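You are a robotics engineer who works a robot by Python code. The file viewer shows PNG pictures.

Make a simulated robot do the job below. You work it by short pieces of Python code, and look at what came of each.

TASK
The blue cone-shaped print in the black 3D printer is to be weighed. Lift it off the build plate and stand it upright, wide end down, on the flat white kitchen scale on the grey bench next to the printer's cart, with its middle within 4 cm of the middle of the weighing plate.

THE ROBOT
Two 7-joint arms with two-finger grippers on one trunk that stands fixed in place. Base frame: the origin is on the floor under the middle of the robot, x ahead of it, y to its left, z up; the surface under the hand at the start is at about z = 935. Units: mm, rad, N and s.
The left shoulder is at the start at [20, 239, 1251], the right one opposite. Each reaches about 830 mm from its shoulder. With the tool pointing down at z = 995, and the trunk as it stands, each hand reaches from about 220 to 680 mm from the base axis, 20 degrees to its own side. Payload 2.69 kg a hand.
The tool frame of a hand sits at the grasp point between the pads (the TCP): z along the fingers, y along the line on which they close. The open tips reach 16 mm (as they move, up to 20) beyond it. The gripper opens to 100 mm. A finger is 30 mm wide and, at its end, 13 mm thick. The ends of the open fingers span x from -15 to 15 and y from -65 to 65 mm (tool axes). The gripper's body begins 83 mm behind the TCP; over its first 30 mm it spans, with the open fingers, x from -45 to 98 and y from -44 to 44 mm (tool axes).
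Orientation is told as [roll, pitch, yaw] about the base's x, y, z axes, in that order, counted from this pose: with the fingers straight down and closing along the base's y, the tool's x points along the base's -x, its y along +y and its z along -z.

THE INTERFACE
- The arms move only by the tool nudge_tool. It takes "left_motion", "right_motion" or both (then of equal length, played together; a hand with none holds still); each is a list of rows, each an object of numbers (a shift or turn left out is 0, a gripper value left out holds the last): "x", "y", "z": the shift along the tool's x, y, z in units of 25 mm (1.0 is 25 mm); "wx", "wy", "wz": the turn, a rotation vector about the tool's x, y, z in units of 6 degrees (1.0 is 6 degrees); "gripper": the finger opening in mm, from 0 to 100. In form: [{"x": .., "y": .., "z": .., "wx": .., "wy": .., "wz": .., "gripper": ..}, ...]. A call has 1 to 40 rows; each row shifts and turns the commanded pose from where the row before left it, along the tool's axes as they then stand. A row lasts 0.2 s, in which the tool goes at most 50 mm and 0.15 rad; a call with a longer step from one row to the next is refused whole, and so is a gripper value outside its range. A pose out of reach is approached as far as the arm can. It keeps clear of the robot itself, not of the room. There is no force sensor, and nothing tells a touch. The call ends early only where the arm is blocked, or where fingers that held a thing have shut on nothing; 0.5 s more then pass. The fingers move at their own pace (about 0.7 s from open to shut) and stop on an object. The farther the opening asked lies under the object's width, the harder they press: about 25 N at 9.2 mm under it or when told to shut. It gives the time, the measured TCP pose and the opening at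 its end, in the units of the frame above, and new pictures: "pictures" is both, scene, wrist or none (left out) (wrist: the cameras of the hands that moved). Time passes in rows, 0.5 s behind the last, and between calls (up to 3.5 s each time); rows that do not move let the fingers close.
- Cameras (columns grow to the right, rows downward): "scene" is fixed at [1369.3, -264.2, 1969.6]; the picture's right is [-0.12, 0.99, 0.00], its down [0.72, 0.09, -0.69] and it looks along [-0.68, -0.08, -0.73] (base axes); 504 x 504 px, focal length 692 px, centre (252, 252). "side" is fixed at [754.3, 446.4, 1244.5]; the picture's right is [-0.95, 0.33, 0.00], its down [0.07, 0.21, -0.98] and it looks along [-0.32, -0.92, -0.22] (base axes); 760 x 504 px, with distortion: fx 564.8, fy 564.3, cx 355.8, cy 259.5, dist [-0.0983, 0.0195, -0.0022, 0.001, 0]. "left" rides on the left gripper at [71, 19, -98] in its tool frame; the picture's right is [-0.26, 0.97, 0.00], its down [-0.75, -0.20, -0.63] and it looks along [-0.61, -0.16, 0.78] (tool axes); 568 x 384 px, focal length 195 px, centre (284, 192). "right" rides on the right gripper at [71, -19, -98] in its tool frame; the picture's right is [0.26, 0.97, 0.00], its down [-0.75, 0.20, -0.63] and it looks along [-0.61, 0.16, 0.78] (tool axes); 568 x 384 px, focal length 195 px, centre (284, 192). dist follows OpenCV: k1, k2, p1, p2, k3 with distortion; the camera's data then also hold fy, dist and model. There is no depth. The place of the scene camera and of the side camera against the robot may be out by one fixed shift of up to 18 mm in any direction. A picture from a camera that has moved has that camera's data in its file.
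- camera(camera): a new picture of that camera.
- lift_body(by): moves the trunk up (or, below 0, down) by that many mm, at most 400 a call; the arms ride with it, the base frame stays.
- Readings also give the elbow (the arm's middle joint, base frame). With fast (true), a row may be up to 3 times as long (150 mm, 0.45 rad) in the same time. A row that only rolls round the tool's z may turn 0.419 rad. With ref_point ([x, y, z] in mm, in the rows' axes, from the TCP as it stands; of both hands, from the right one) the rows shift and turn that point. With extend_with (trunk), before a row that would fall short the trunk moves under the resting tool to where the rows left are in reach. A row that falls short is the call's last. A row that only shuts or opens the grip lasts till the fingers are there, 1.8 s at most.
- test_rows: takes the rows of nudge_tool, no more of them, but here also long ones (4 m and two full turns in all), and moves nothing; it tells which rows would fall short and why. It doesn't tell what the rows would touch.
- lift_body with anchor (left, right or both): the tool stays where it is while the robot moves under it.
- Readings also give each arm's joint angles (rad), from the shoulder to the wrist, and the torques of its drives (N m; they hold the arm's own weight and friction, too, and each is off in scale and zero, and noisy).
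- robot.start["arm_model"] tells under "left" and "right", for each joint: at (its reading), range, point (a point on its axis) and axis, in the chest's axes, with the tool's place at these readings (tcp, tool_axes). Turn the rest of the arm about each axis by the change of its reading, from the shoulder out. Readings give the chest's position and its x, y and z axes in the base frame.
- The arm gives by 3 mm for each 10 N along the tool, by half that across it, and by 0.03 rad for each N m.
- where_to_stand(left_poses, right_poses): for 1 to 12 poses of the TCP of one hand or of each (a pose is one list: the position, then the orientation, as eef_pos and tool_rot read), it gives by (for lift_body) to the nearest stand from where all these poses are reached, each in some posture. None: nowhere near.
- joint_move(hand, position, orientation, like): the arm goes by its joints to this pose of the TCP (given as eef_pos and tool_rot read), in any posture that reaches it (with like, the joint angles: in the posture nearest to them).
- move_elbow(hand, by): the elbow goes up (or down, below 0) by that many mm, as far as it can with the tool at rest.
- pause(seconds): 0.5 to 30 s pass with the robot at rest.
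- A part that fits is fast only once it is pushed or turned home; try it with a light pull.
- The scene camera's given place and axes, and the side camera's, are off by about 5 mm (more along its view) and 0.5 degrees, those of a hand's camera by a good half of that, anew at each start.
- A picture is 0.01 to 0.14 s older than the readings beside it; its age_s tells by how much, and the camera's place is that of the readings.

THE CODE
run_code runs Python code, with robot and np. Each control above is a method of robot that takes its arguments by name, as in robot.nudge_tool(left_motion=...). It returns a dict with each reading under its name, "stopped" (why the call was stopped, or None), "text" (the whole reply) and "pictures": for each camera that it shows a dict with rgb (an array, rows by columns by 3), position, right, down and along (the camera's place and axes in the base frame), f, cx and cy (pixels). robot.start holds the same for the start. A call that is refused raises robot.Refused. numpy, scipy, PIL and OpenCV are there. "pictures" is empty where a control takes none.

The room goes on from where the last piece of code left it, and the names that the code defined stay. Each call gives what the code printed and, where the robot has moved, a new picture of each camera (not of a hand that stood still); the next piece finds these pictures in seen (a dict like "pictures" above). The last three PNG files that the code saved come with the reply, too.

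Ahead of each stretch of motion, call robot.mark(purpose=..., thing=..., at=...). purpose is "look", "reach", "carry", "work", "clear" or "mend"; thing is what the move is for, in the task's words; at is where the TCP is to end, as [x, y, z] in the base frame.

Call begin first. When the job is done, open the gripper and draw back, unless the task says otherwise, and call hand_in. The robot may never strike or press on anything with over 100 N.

Request:
begin()

```text
The code runs in /workdir/runs/start0.
clock: 0.0
left_eef_pos: [426.0, -63.8, 1270.1]
left_tool_rot: [0.003, -0.001, 0.0]
left_gripper_width: 100.1
left_joint angles: [2.585, -0.185, 0.84, 1.239, -0.311, -1.388, 0.871]
left_joint torques: [11.88, 6.52, 2.93, -4.51, 0.03, 0.22, -0.1]
left_elbow: [203.6, 158.3, 1505.1]
right_eef_pos: [396.6, -446.1, 1244.6]
right_tool_rot: [0.005, -0.001, -0.001]
right_gripper_width: 100.2
right_joint angles: [2.904, 0.19, -0.473, 1.689, -0.051, -1.141, -0.483]
right_joint torques: [9.55, -5.81, 1.09, -4.87, 0.07, -0.1, -0.04]
right_elbow: [119.0, -313.5, 1550.5]
trunk travel left (down, up): [-477.0, 213.0]
chest position: [22.2, -0.7, 1250.8]
chest axes: [[0.9999, -0.0004, -0.0172], [0.0004, 1.0, 0.0001], [0.0172, -0.0001, 0.9999]]
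at 0 s; pictures: scene, right, left, side
```

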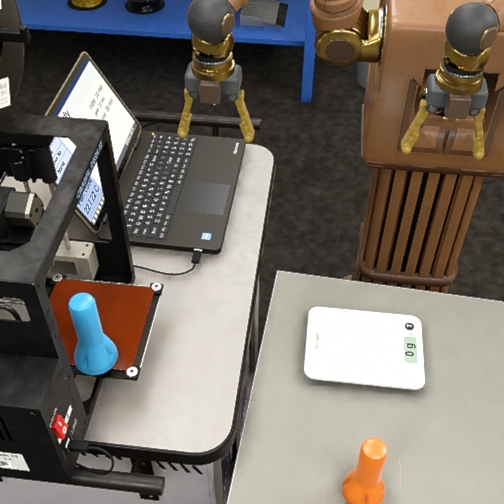

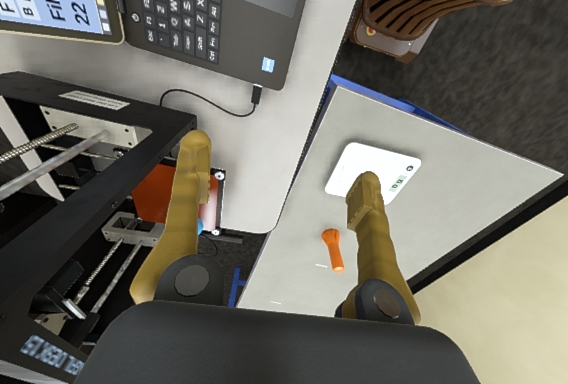

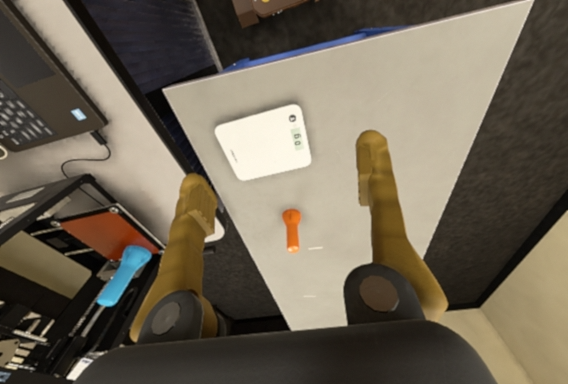

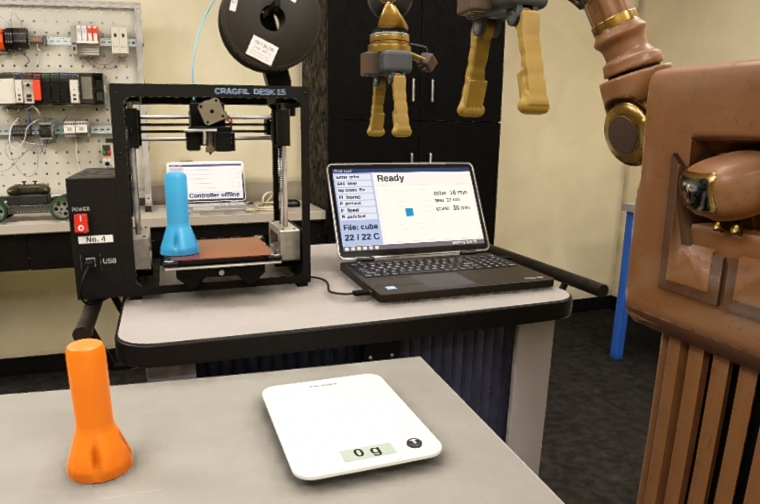

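```python
import cv2, json
from PIL import Image
S=robot.start
print(S.keys())
for k,p in S['pictures'].items():
    print(k,{a:(b if a!='rgb' else b.shape) for a,b in p.items()})
print(S['arm_model'])
def crop(p,x0,y0,x1,y1,s,name):
    im=p['rgb'][y0:y1,x0:x1]
    im=cv2.resize(np.ascontiguousarray(im),None,fx=s,fy=s,interpolation=cv2.INTER_CUBIC)
    Image.fromarray(im).save(name)
P=S['pictures']
crop(P['scene'],0,220,200,460,5,'a.png')
crop(P['side'],60,70,330,320,4,'b.png')
crop(P['left'],0,150,230,384,4,'c.png')
```

```text
dict_keys(['stopped', 'text', 'clock', 'left_eef_pos', 'left_tool_rot', 'left_gripper_width', 'left_joint angles', 'left_joint torques', 'left_elbow', 'right_eef_pos', 'right_tool_rot', 'right_gripper_width', 'right_joint angles', 'right_joint torques', 'right_elbow', 'trunk travel left (down, up)', 'chest position', 'chest axes', 'pictures', 'arm_model'])
scene {'position': array([1369.3, -264.2, 1969.6]), 'right': array([-0.122 ,  0.9925,  0.    ]), 'down': array([ 0.7197,  0.0885, -0.6887]), 'along': array([-0.6835, -0.084 , -0.7251]), 'f': 692.4, 'cx': 252.0, 'cy': 252.0, 'age_s': 0.03, 'rgb': (504, 504, 3)}
right {'position': array([ 325.7, -463.6, 1343.1]), 'right': array([-0.2572,  0.9663,  0.0026]), 'down': array([0.751 , 0.1981, 0.6298]), 'along': array([ 0.6082,  0.1639, -0.7767]), 'f': 195.1, 'cx': 284.0, 'cy': 192.0, 'age_s': 0.048, 'rgb': (384, 568, 3)}
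left {'position': array([ 356.7,  -45.9, 1367.5]), 'right': array([0.258 , 0.9661, 0.0014]), 'down': array([ 0.7513, -0.2016,  0.6284]), 'along': array([ 0.6075, -0.1611, -0.7778]), 'f': 195.1, 'cx': 284.0, 'cy': 192.0, 'age_s': 0.028, 'rgb': (384, 568, 3)}
side {'position': array([ 754.3,  446.4, 1244.5]), 'right': array([-0.9453,  0.3261,  0.    ]), 'down': array([ 0.072 ,  0.2087, -0.9753]), 'along': array([-0.318 , -0.922 , -0.2208]), 'f': 564.8, 'cx': 355.8, 'cy': 259.5, 'fy': 564.3, 'dist': array([-0.0983,  0.0195, -0.0022,  0.001 ,  0.    ]), 'model': 'radial', 'age_s': 0.044, 'rgb': (504, 760, 3)}
{'left': {'at': [2.58553, -0.18588, 0.83915, 1.23953, -0.31137, -1.38823, 0.8704], 'range': [[-1.15192, 2.96706], [-0.40143, 2.56563], [-2.56563, 2.56563], [0.03491, 2.51327], [-2.86234, 2.86234], [-2.00713, 2.00713], [-3.00197, 3.00197]], 'point': [[-1.6, 169.9, 0.4], [-1.6, 238.9, 0.4], [47.2, 221.0, 82.0], [175.9, 157.7, 258.7], [246.1, 88.0, 271.4], [375.5, -64.1, 238.8], [377.4, -64.0, 183.8]], 'axis': [[0.0, -1.0, 0.0001], [-0.8583, 0.0, 0.5131], [-0.5042, 0.1847, -0.8436], [0.702, 0.6565, -0.2759], [-0.6396, 0.7516, 0.1612], [-0.7642, -0.6444, -0.0277], [-0.0344, -0.0022, 0.9994]], 'slides': [False, False, False, False, False, False, False], 'tcp': [382.5, -63.6, 33.9], 'tool_axes': [[-0.9994, 0.0003, -0.0344], [0.0002, 1.0, 0.0022], [0.0344, 0.0022, -0.9994]]}, 'right': {'at': [2.90458, 0.19024, -0.47264, 1.68948, -0.05044, -1.14179, -0.48328], 'range': [[-1.15192, 2.96706], [-0.40143, 2.56563], [-2.56563, 2.56563], [0.03491, 2.51327], [-2.86234, 2.86234], [-2.00713, 2.00713], [-3.00197, 3.00197]], 'point': [[-1.6, -169.7, 0.4], [-1.6, -238.7, 0.4], [19.1, -257.0, 93.1], [92.6, -312.9, 301.2], [179.8, -360.2, 291.3], [345.5, -445.5, 212.4], [347.4, -445.3, 157.4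]], 'axis': [[0.0, -1.0, 0.0001], [0.976, 0.0, -0.2179], [0.214, -0.1891, 0.9584], [0.481, 0.8743, 0.0651], [0.8189, -0.4215, -0.3896], [-0.4646, -0.8853, -0.0187], [0.0342, 0.0032, -0.9994]], 'slides': [False, False, False, False, False, False, False], 'tcp': [352.5, -444.8, 7.5], 'tool_axes': [[-0.9994, 0.0003, -0.0342], [0.0002, 1.0, 0.0032], [0.0342, 0.0032, -0.9994]]}}
at 0 s; pictures: a.png, b.png, c.png
```

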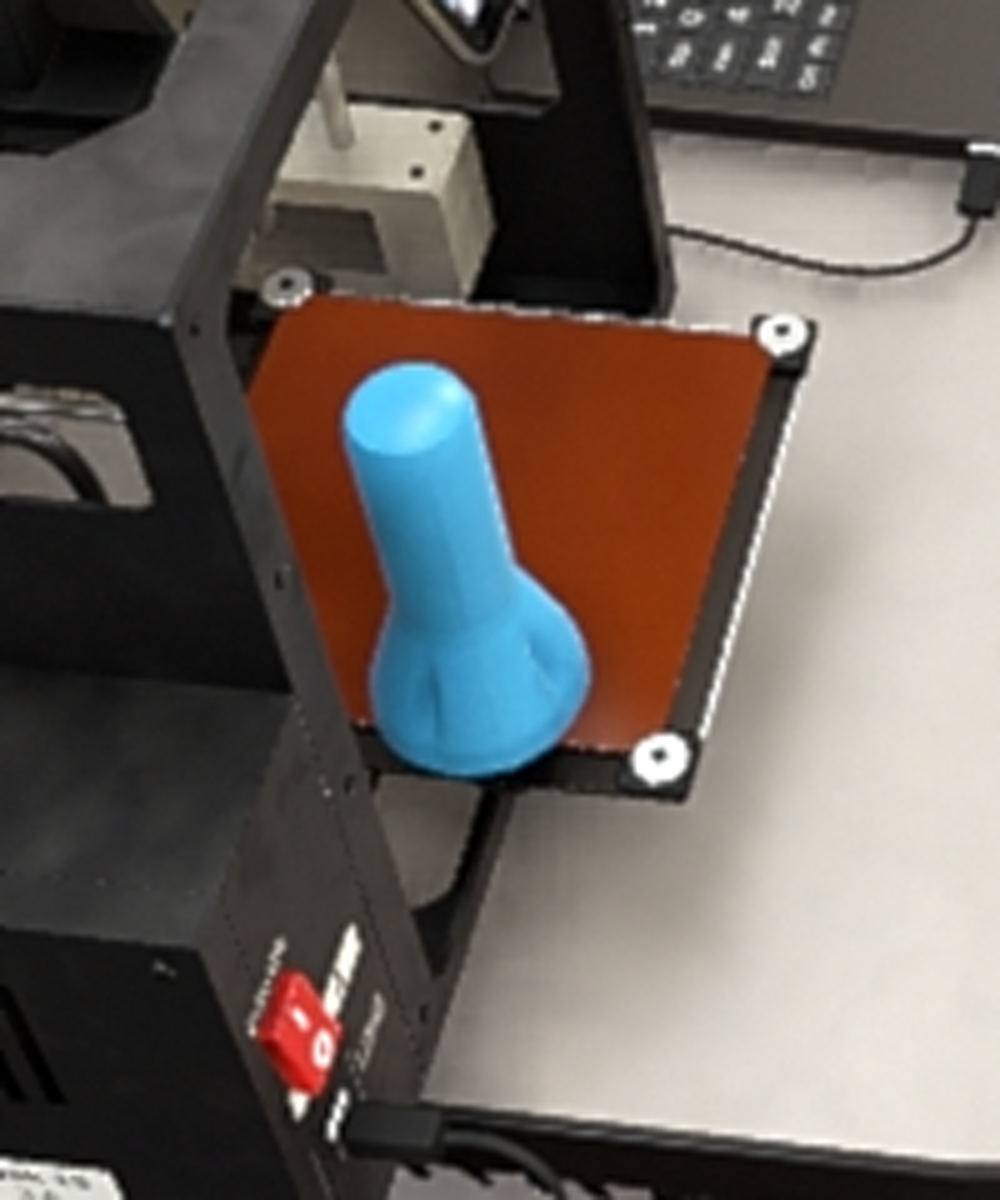

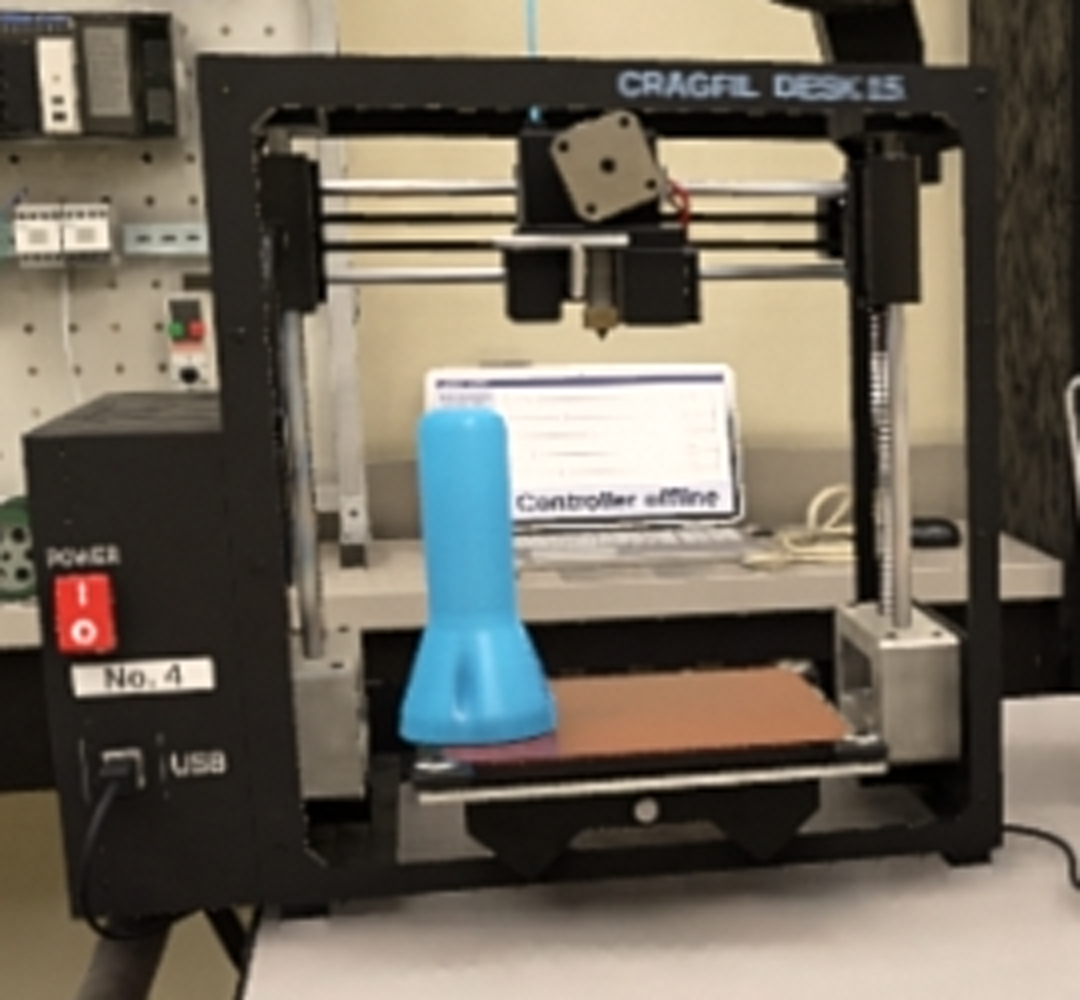

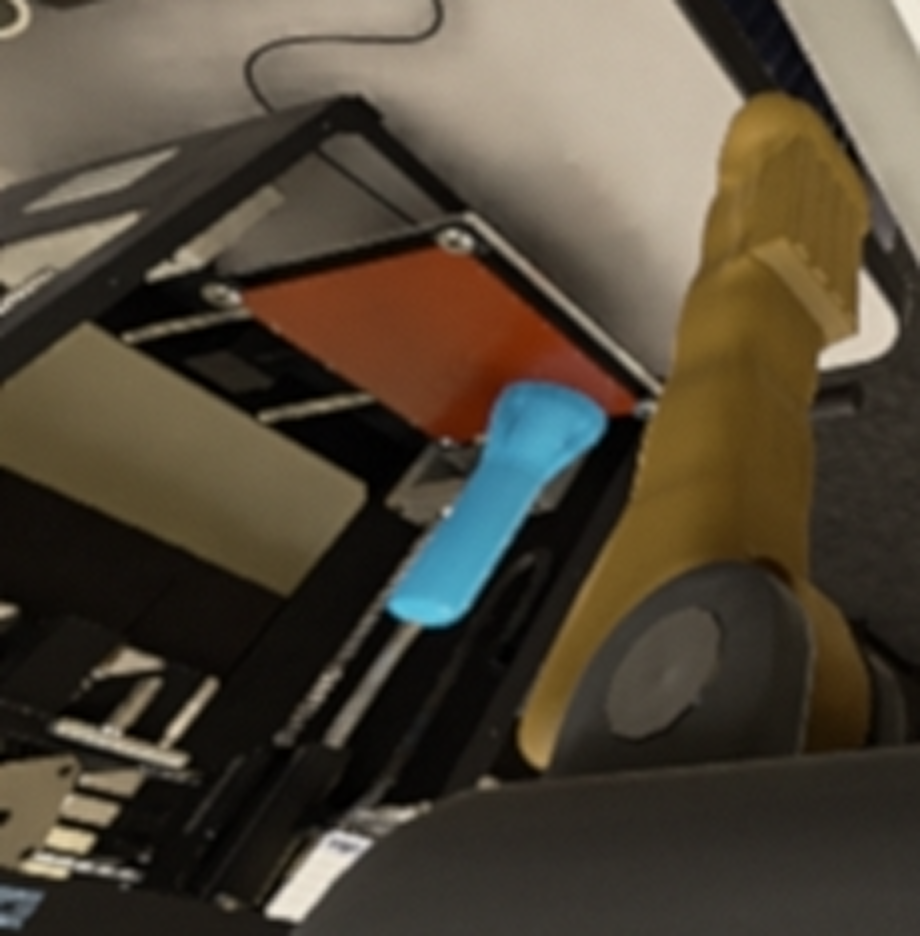

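```python
def ray(p,u,v):
    if 'dist' in p:
        K=np.array([[p['f'],0,p['cx']],[0,p['fy'],p['cy']],[0,0,1]])
        n=cv2.undistortPoints(np.array([[[u,v]]],float),K,np.array(p['dist']))[0,0]
    else: n=np.array([(u-p['cx'])/p['f'],(v-p['cy'])/p['f']])
    d=n[0]*np.array(p['right'])+n[1]*np.array(p['down'])+np.array(p['along'])
    return np.array(p['position'],float),d/np.linalg.norm(d)
def proj(p,X):
    X=np.atleast_2d(np.array(X,float))-p['position']
    c=np.stack([X@p['right'],X@p['down'],X@p['along']],1)
    if 'dist' in p:
        K=np.array([[p['f'],0,p['cx']],[0,p['fy'],p['cy']],[0,0,1]])
        return cv2.projectPoints(c,np.zeros(3),np.zeros(3),K,np.array(p['dist']))[0][:,0]
    return np.stack([p['cx']+p['f']*c[:,0]/c[:,2],p['cy']+p['f']*c[:,1]/c[:,2]],1)
def tri(obs):
    A=np.zeros((3,3));b=np.zeros(3);R=[]
    for p,u,v in obs:
        o,d=ray(p,u,v);M=np.eye(3)-np.outer(d,d);A+=M;b+=M@o;R.append((o,M))
    X=np.linalg.solve(A,b)
    return X.round(1),[round(float(np.linalg.norm(M@(X-o))),1) for o,M in R]
def onz(p,u,v,z):
    o,d=ray(p,u,v);return (o+d*(z-o[2])/d[2]).round(1)
sc,sd,L,Rr=P['scene'],P['side'],P['left'],P['right']
a=lambda x,y:(sc,x/5-.5+.1,220+y/5-.5+.1)
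b=lambda x,y:(sd,60+x/4-.4,70+y/4-.4)
c=lambda x,y:(L,x/4-.4,150+y/4-.4)
print('top',tri([a(410,408),b(462,412),c(428,606)]),tri([a(410,408),b(462,412)]))
print('base',tri([a(480,680),b(479,730),c(548,420)]),tri([a(480,680),b(479,730)]))
print('screw near front',tri([a(783,333),b(862,741),c(455,239)]),tri([a(783,333),b(862,741)]))
print('screw far front',tri([a(659,757),b(435,766)]))
print('screw near back',tri([a(288,286),b(795,665),c(222,295)]))
print('frame top far front',tri([a(170,320),b(198,56)]))
crop(sc,270,270,470,504,5,'a.png')
crop(sd,230,340,480,504,4,'b.png')
crop(L,150,60,350,270,5,'c.png')
```

```text
top (array([ 736.7, -598.5, 1167.7]), [6.9, 10.0, 5.0]) (array([ 738.1, -598.4, 1171.5]), [8.0, 8.0])
base (array([ 738.5, -602.2, 1029.3]), [7.1, 5.8, 1.9]) (array([ 738.6, -601.3, 1028.5]), [6.4, 6.4])
screw near front (array([ 572.8, -536.3, 1022.8]), [7.3, 7.3, 2.0]) (array([ 574.4, -535.5, 1024.6]), [7.1, 7.1])
screw far front (array([ 759.6, -536.1, 1027.2]), [6.8, 6.8])
screw near back (array([ 573.6, -720. , 1025. ]), [8.0, 8.7, 2.2])
frame top far front (array([ 837.5, -602. , 1324.1]), [7.4, 7.4])
at 0 s; pictures: a.png, b.png, c.png
```

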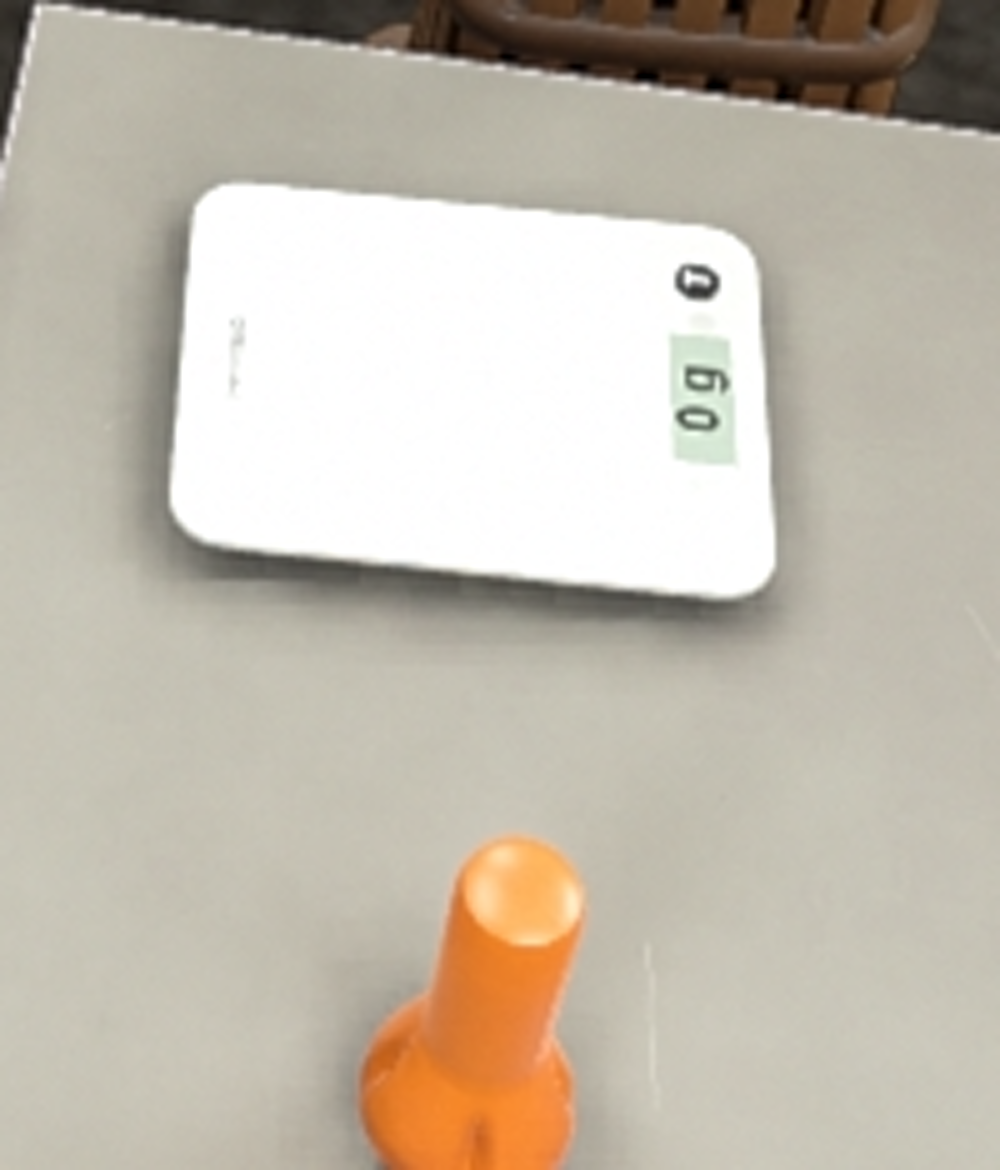

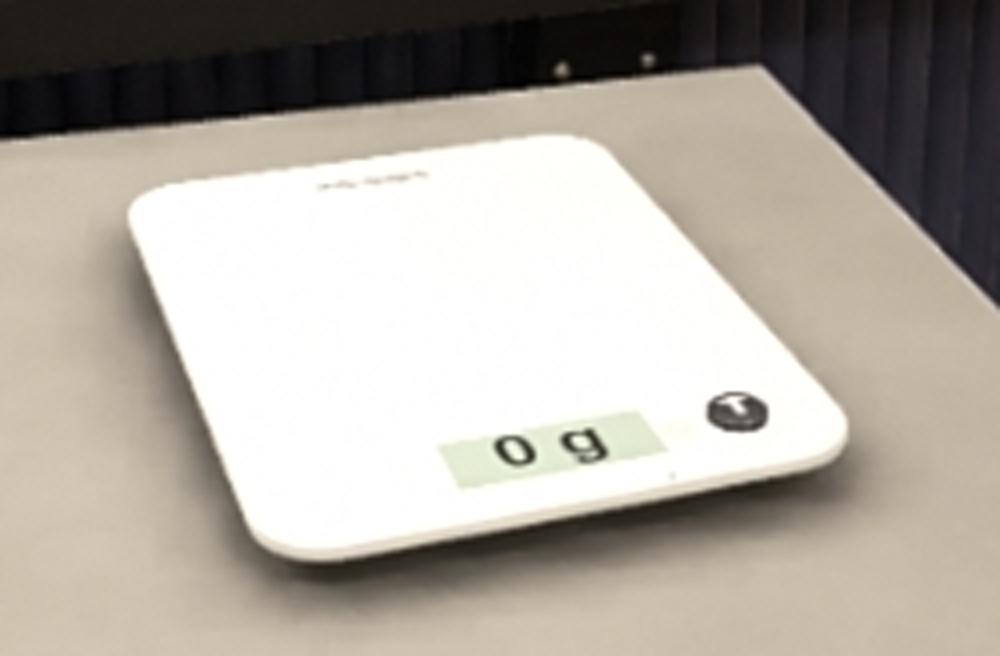

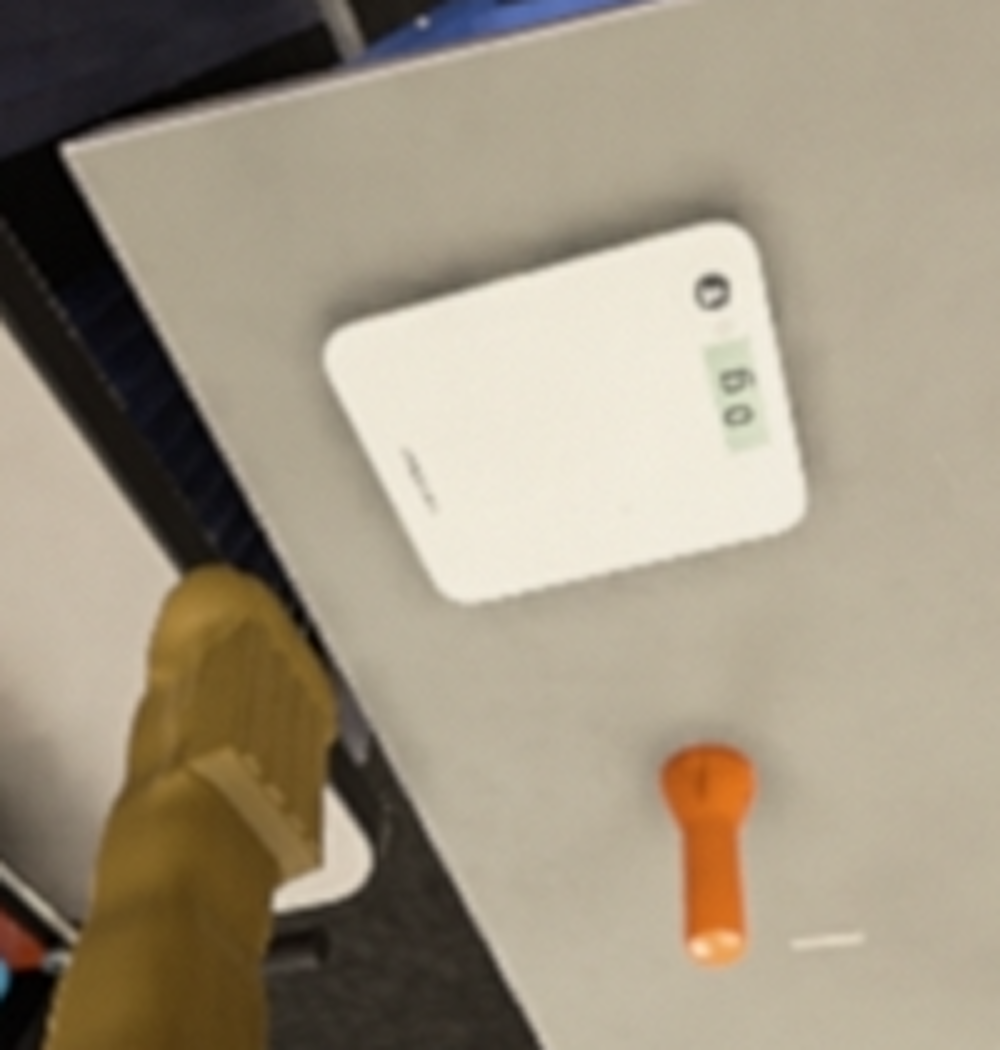

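```python
crop(Rr,110,60,440,300,3.5,'a.png')
crop(sc,150,0,504,180,3.5,'b.png')
crop(sd,330,0,600,160,4,'c.png')
```

```text
at 0 s; pictures: a.png, b.png, c.png
```

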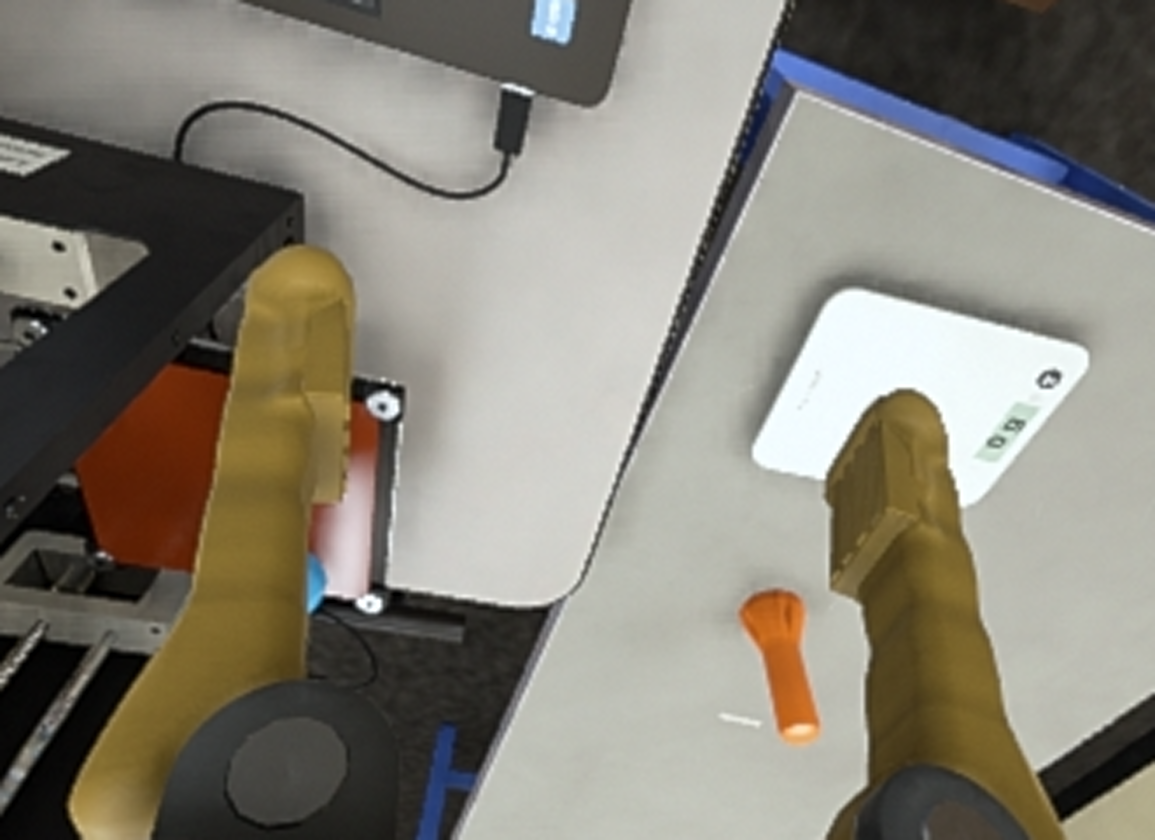

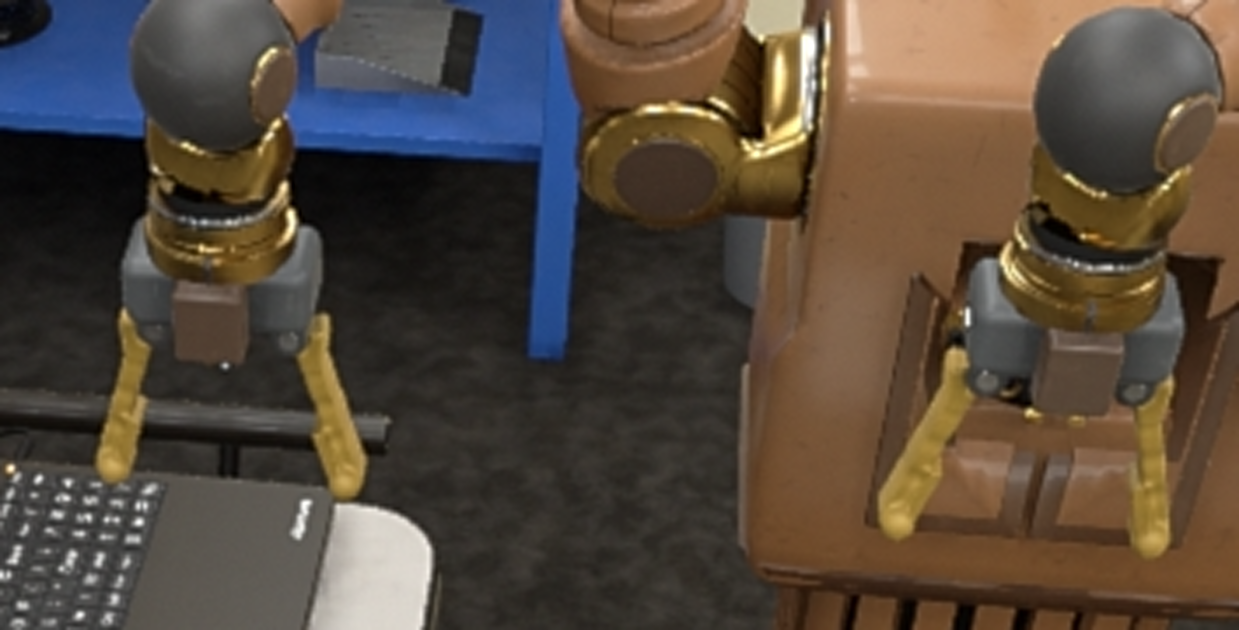

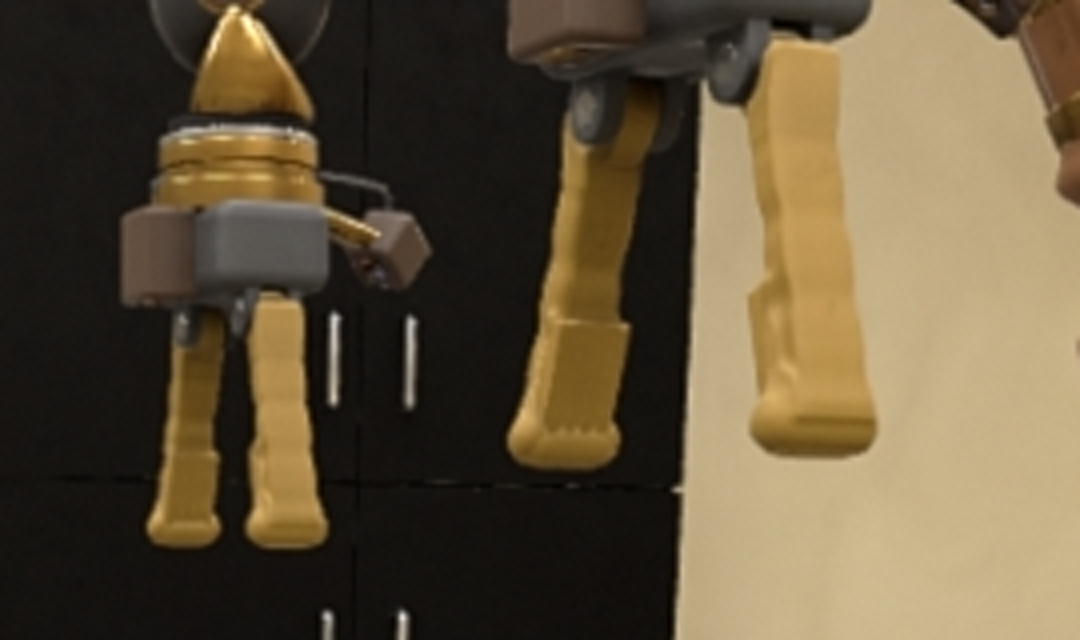

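```python
from scipy.optimize import least_squares
from scipy.spatial.transform import Rotation as Ro
def mk(n,x0,y0,s): return lambda x,y:(n,x0+(x+.5)/s-.5,y0+(y+.5)/s-.5)
a1=mk('scene',0,220,5);b1=mk('side',60,70,4);c1=mk('left',0,150,4)
a2=mk('scene',270,270,5);b2=mk('side',230,340,4);c2=mk('left',150,60,5)
r3=mk('right',110,60,3.5);a3=mk('scene',150,0,3.5);b3=mk('side',330,0,4)
pts={
'top':[a1(410,408),b1(462,411),c1(428,608)],
'scrNF':[a1(783,332),b1(862,740),c1(455,239),r3(384,403)],
'scrFF':[a1(659,756),b1(435,765),r3(371,603)],
'scrNB':[a1(288,286),b1(795,665),c1(222,295)],
'tare':[a2(697,282),b2(738,411),c2(712,291),r3(1049,379)],
'zero':[a2(697,419),b2(515,451),c2(737,415),r3(997,442)],
'benchc':[a2(37,5),b2(760,66),c2(62,148),r3(797,91)],
'logo':[a2(236,356),b2(373,181),c2(419,480),r3(809,390)],
'otop':[a2(523,890),('side',85,343),c2(716,948),r3(800,732)],
'rfm':[a3(114,464),b3(183,529)],'rfp':[a3(346,478),b3(287,527)],
'lfm':[a3(899,516),b3(564,443)],'lfp':[a3(1150,535),b3(813,428)],
}
known={'rfm':np.array(S['right_eef_pos'])+[0,-57,-9],'rfp':np.array(S['right_eef_pos'])+[0,57,-9],
'lfm':np.array(S['left_eef_pos'])+[0,-57,-9],'lfp':np.array(S['left_eef_pos'])+[0,57,-9]}
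names=['scene','side','left','right']
def adj(p,q):
    p=dict(p);R=Ro.from_rotvec(q[3:]).as_matrix()
    p['position']=np.array(p['position'])+q[:3]
    for k in('right','down','along'):p[k]=R@np.array(p[k])
    return p
def cams(x): 
    C={n:adj(P[n],x[6*i:6*i+6]+(np.r_[x[24:27],0,0,0] if i<2 else 0)) for i,n in enumerate(names)}
    return C
pk=list(pts)
X0=np.array([tri([(P[n],u,v) for n,u,v in pts[k]])[0] for k in pk])
for k,X in zip(pk,X0): print(k,X,known.get(k))
def res(x):
    C=cams(x);Xs=x[27:].reshape(-1,3);r=[]
    for k,X in zip(pk,Xs):
        for n,u,v in pts[k]: r+=list((proj(C[n],X)[0]-[u+.5,v+.5])/0.5)
        if k in known: r+=list((X-known[k])/2)
    for i in range(4):
        s=1 if i<2 else .55
        r+=list(x[6*i:6*i+3]/(4*s))+list(x[6*i+3:6*i+6]/(0.007*s))
    r+=list(x[24:27]/9)
    return np.array(r)
sol=least_squares(res,np.r_[np.zeros(27),X0.ravel()],x_scale='jac')
print(sol.cost,sol.x[:24].reshape(4,6).round(4),sol.x[24:27])
C=cams(sol.x)
for k,X in zip(pk,sol.x[27:].reshape(-1,3)): print(k,X.round(1))
T=lambda *o: tri([(C[n],u+.5,v+.5) for n,u,v in o])
Z=lambda o,z: onz(C[o[0]],o[1]+.5,o[2]+.5,z)
print('base',T(a1(480,680),b1(479,730),c1(548,420)))
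print('frame',T(a1(170,320),b1(198,56)))
```

```text
top [ 737.  -598.2 1168.4] None
scrNF [ 571.6 -534.3 1022.5] None
scrFF [ 756.5 -534.6 1023. ] None
scrNB [ 573.6 -720.  1025. ] None
tare [510.6 -65.7 899.3] None
zero [575.2 -67.7 898.4] None
benchc [ 379.8 -332.4  882.4] None
logo [ 567.  -240.4  900. ] None
otop [ 845.4 -148.2 1023.3] None
rfm [ 395.9 -504.7 1238.7] [ 396.6 -503.1 1235.6]
rfp [ 396.5 -387.3 1240.1] [ 396.6 -389.1 1235.6]
lfm [ 428.3 -120.2 1264.1] [ 426.  -120.8 1261.1]
lfp [ 429.9   -4.2 1264.4] [ 426.    -6.8 1261.1]
17.880995263664175 [[-1.5256e+00  1.7805e+00 -1.9339e+00 -8.0000e-04  9.2000e-03  1.4000e-03]
 [ 9.5900e-01 -1.7001e+00 -2.3800e-02  1.5000e-03  7.2000e-03  7.7000e-03]
 [-1.0934e+00  2.0727e+00 -1.6490e-01  2.7000e-03 -2.0000e-03 -6.0000e-04]
 [-1.9880e+00 -1.9073e+00  3.9481e+00  2.0000e-03 -3.9000e-03 -4.0000e-04]] [-2.86940294  0.40746398 -9.91035888]
top [ 736.9 -594.6 1164.3]
scrNF [ 572.5 -532.7 1020.3]
scrFF [ 756.5 -532.1 1021.1]
scrNB [ 573.5 -715.9 1021.9]
tare [510.4 -62.5 900.5]
zero [575.  -64.3 899.5]
benchc [ 379.5 -329.9  881.3]
logo [ 567.  -236.8  899.9]
otop [ 844.5 -144.7 1024.2]
rfm [ 396.9 -503.6 1234.8]
rfp [ 396.6 -387.5 1236. ]
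lfm [ 426.9 -121.9 1259.9]
lfp [ 427.5   -6.9 1260.1]
base (array([ 737.7, -597.5, 1026. ]), [1.3, 5.0, 5.3])
frame (array([ 837. , -598.4, 1315.6]), [0.4, 0.4])
at 0 s; pictures: none, as the robot has not moved
```

```python
def ony(o,y):
    oo,d=ray(C[o[0]],o[1]+.5,o[2]+.5);return (oo+d*(y-oo[1])/d[1]).round(1)
for n,q in dict(farpost_in_top=(255,125),farpost_in_bot=(300,850),nearpost_in_top=(962,125),nearpost_in_bot=(970,800),near_out=(995,68),topbar_low=(600,108)).items(): print(n,ony(b1(*q),-598))
for n,q in dict(stemL_top=(419,440),stemR_top=(508,440),stemL_bot=(428,610),stemR_bot=(517,610),baseL=(400,730),baseR=(558,725)).items(): print(n,ony(b1(*q),-595))
for y in(-620,-640,-660): print(y,'nozzle',ony(b1(601,338),y),'fanL',ony(b1(508,320),y),'fanR',ony(b1(700,322),y),'motor',ony(b1(608,165),y))
# scale outline
for n in ['scene','left','side']:
    im=P[n]['rgb'].astype(int); seed={'scene':(360,345),'left':(262,142),'side':(345,415)}[n]
    m=(im.min(2)>{'scene':225,'left':195,'side':225}[n]).astype(np.uint8)
    _,lab=cv2.connectedComponents(m);mm=(lab==lab[seed[1],seed[0]]).astype(np.uint8)
    ct=max(cv2.findContours(mm,cv2.RETR_EXTERNAL,cv2.CHAIN_APPROX_NONE)[0],key=len)[:,0]
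    W=np.array([Z((n,u,v),900)[:2] for u,v in ct],np.float32)
    print(n,cv2.minAreaRect(W))
crop(sc,0,100,180,290,5,'a.png')
im=Rr['rgb'][60:384,0:240].astype(float)/255
Image.fromarray(cv2.resize((im**.55*255).astype(np.uint8),None,fx=3.5,fy=3.5,interpolation=cv2.INTER_CUBIC)).save('b.png')
im=L['rgb'][160:384,0:200].astype(float)/255
Image.fromarray(cv2.resize((im**.55*255).astype(np.uint8),None,fx=5,fy=5,interpolation=cv2.INTER_CUBIC)).save('c.png')
for az in(-30,-40,-50):
  for pit in(10,15,25):
    r=robot.where_to_stand(right_poses=[[737,-595,1125,0,-np.radians(90-pit),np.radians(az)],[737,-595,1145,0,-np.radians(90-pit),np.radians(az)]])
    print(az,pit,r['text'])
```

```text
farpost_in_top [ 816.1 -598.  1287.1]
farpost_in_bot [ 819.2 -598.   970.4]
nearpost_in_top [ 508.8 -598.  1290.6]
nearpost_in_bot [ 508.8 -598.   972.1]
near_out [ 493.1 -598.  1316.5]
topbar_low [ 671.5 -598.  1295.5]
stemL_top [ 755.6 -595.  1152.7]
stemR_top [ 717.5 -595.  1151.7]
stemL_bot [ 756.2 -595.  1077.2]
stemR_bot [ 717.5 -595.  1075.5]
baseL [ 771.8 -595.  1023.5]
baseR [ 702.1 -595.  1021.6]
-620 nozzle [ 673.2 -620.  1194.8] fanL [ 714.  -620.  1203.4] fanR [ 628.1 -620.  1201.5] motor [ 667.1 -620.  1271.8]
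-640 nozzle [ 671.7 -640.  1194.1] fanL [ 713.3 -640.  1202.8] fanR [ 625.8 -640.  1200.9] motor [ 665.5 -640.  1272.5]
-660 nozzle [ 670.2 -660.  1193.3] fanL [ 712.6 -660.  1202.3] fanR [ 623.4 -660.  1200.3] motor [ 663.9 -660.  1273.2]
scene ((566.7635498046875, -147.968505859375), (168.96685791015625, 217.77455139160156), 0.09124080836772919)
left ((565.5443725585938, -147.23861694335938), (167.7384033203125, 216.76336669921875), 0.1635824292898178)
side ((567.015380859375, -144.607666015625), (168.0395050048828, 219.34088134765625), 0.07519590854644775)
-30 10 by: None
-30 15 by: None
-30 25 by: None
-40 10 by: None
-40 15 by: None
-40 25 by: None
-50 10 by: None
-50 15 by: None
-50 25 by: None
at 0 s; pictures: scene, side, a.png, b.png, c.png
```

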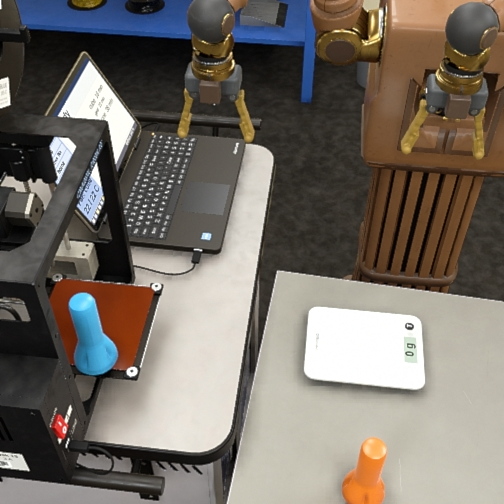

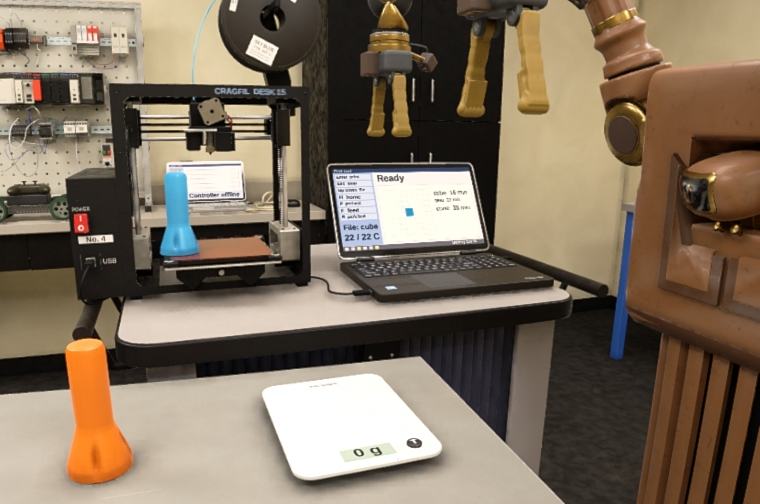

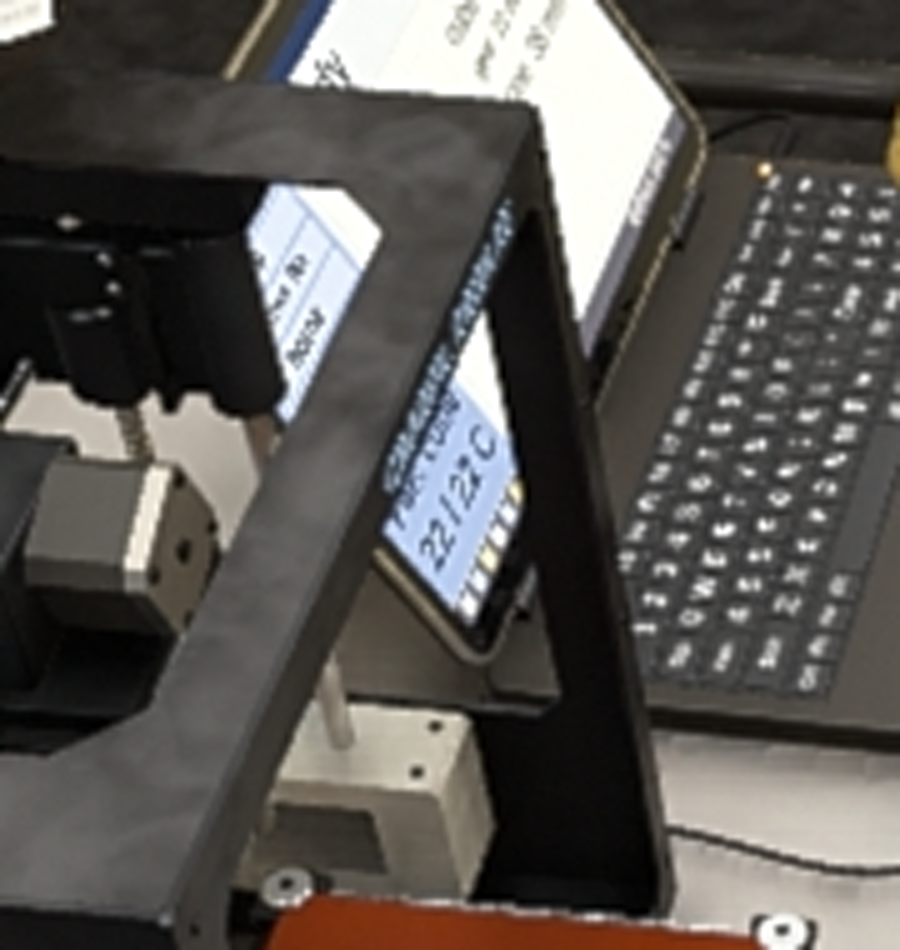

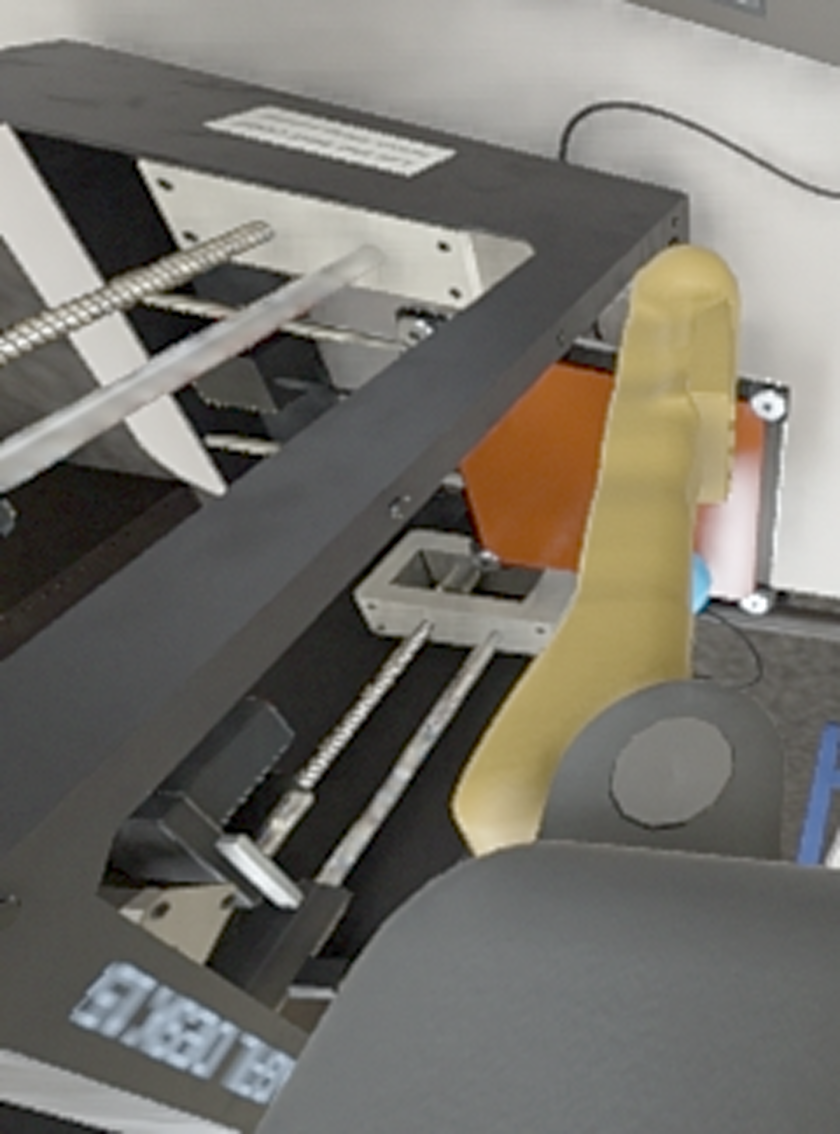

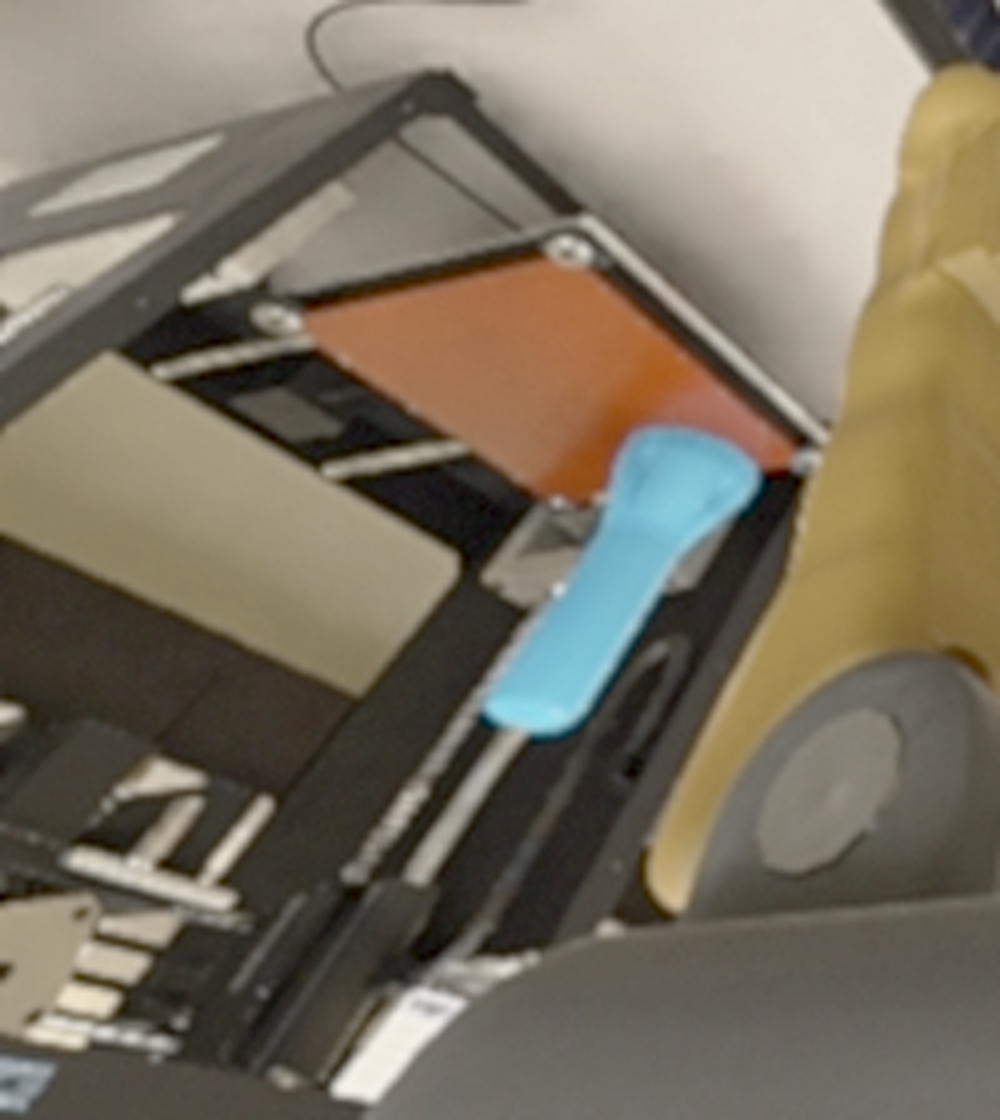

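```python
a4=mk('scene',0,100,5)
print('motor',T(a4(184,550),b1(608,165)))
R0=np.diag([-1.,1,-1])
def Rt(rpy): return Ro.from_euler('xyz',rpy).as_matrix()@R0
def rpy_of(R): return Ro.from_matrix(R@R0).as_euler('xyz')
def Rg(az,pit,roll=0): return Rt([0,-np.radians(90-pit),np.radians(az)])@Ro.from_euler('z',roll,degrees=True).as_matrix()
print(Rg(-40,15).round(2))
M=S['arm_model']['right']
def fk(q,rd=S,dz=0):
    R=np.eye(3);t=np.zeros(3);J=[]
    for i in range(7):
        p=np.array(M['point'][i]);ax=np.array(M['axis'][i]);ax/=np.linalg.norm(ax)
        J.append(R@p+t)
        Ri=Ro.from_rotvec(ax*(q[i]-M['at'][i])).as_matrix()
        t=R@(p-Ri@p)+t;R=R@Ri
    A=np.array(rd['chest axes']).T;c0=np.array(rd['chest position'])+[0,0,dz]
    return A@(R@np.array(M['tcp'])+t)+c0, A@R@np.array(M['tool_axes']).T, np.array(J)@A.T+c0
p,R,J=fk(S['right_joint angles']);print(p,R.round(3),J.round())
for e in (0.035,0.2,0.3,0.4,0.5,0.6):
    q=np.array(S['right_joint angles']);q[3]=e;_,_,J=fk(q);print(e,np.linalg.norm(J[5]-J[1]))
def rows_from(poses,p0,Rs,grip=None):
    rows=[];p=np.array(p0,float);R=Rs
    for i,(pn,Rn) in enumerate(poses):
        d=R.T@(np.array(pn)-p)/25;w=Ro.from_matrix(R.T@Rn).as_rotvec()/np.radians(6)
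        r=dict(zip(['x','y','z','wx','wy','wz'],map(float,np.r_[d,w])))
        if grip is not None and grip[i] is not None:r['gripper']=float(grip[i])
        rows.append(r);p=np.array(pn,float);R=Rn
    return rows
p0=np.array(S['right_eef_pos']);Rs=Rt(S['right_tool_rot'])
for az in(-30,-40,-50):
  for pit in(5,15):
    G=np.array([737,-595,1125.]);R=Rg(az,pit)
    r=robot.test_rows(right_motion=rows_from([(G-100*R[:,2],R),(G,R)],p0,Rs))
    print(az,pit,np.linalg.norm(G-205*R[:,2]-J[1]).round(),r['text'])
```

```text
motor (array([ 663.2, -665.4, 1273.7]), [0.4, 0.4])
[[-0.2   0.64  0.74]
 [ 0.17  0.77 -0.62]
 [-0.97  0.   -0.26]]
[ 374.77342716 -445.98693576 1252.16608995] [[-1.     0.001  0.017]
 [ 0.001  1.     0.002]
 [-0.017  0.002 -1.   ]] [[  21. -170. 1251.]
 [  21. -239. 1251.]
 [  43. -258. 1344.]
 [ 120. -314. 1550.]
 [ 207. -361. 1539.]
 [ 371. -446. 1457.]
 [ 372. -446. 1402.]]
0.035 621.0121582445931
0.2 622.8840886236857
0.3 621.9593279276231
0.4 619.4824653659239
0.5 615.4597265631082
0.6 609.9012206858594
-30 5 606.0 every row is in reach
-30 15 607.0 every row is in reach
-40 5 613.0 every row is in reach
-40 15 614.0 every row is in reach
-50 5 628.0 every row is in reach
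-50 15 628.0 every row is in reach
at 0 s; pictures: scene, side
```

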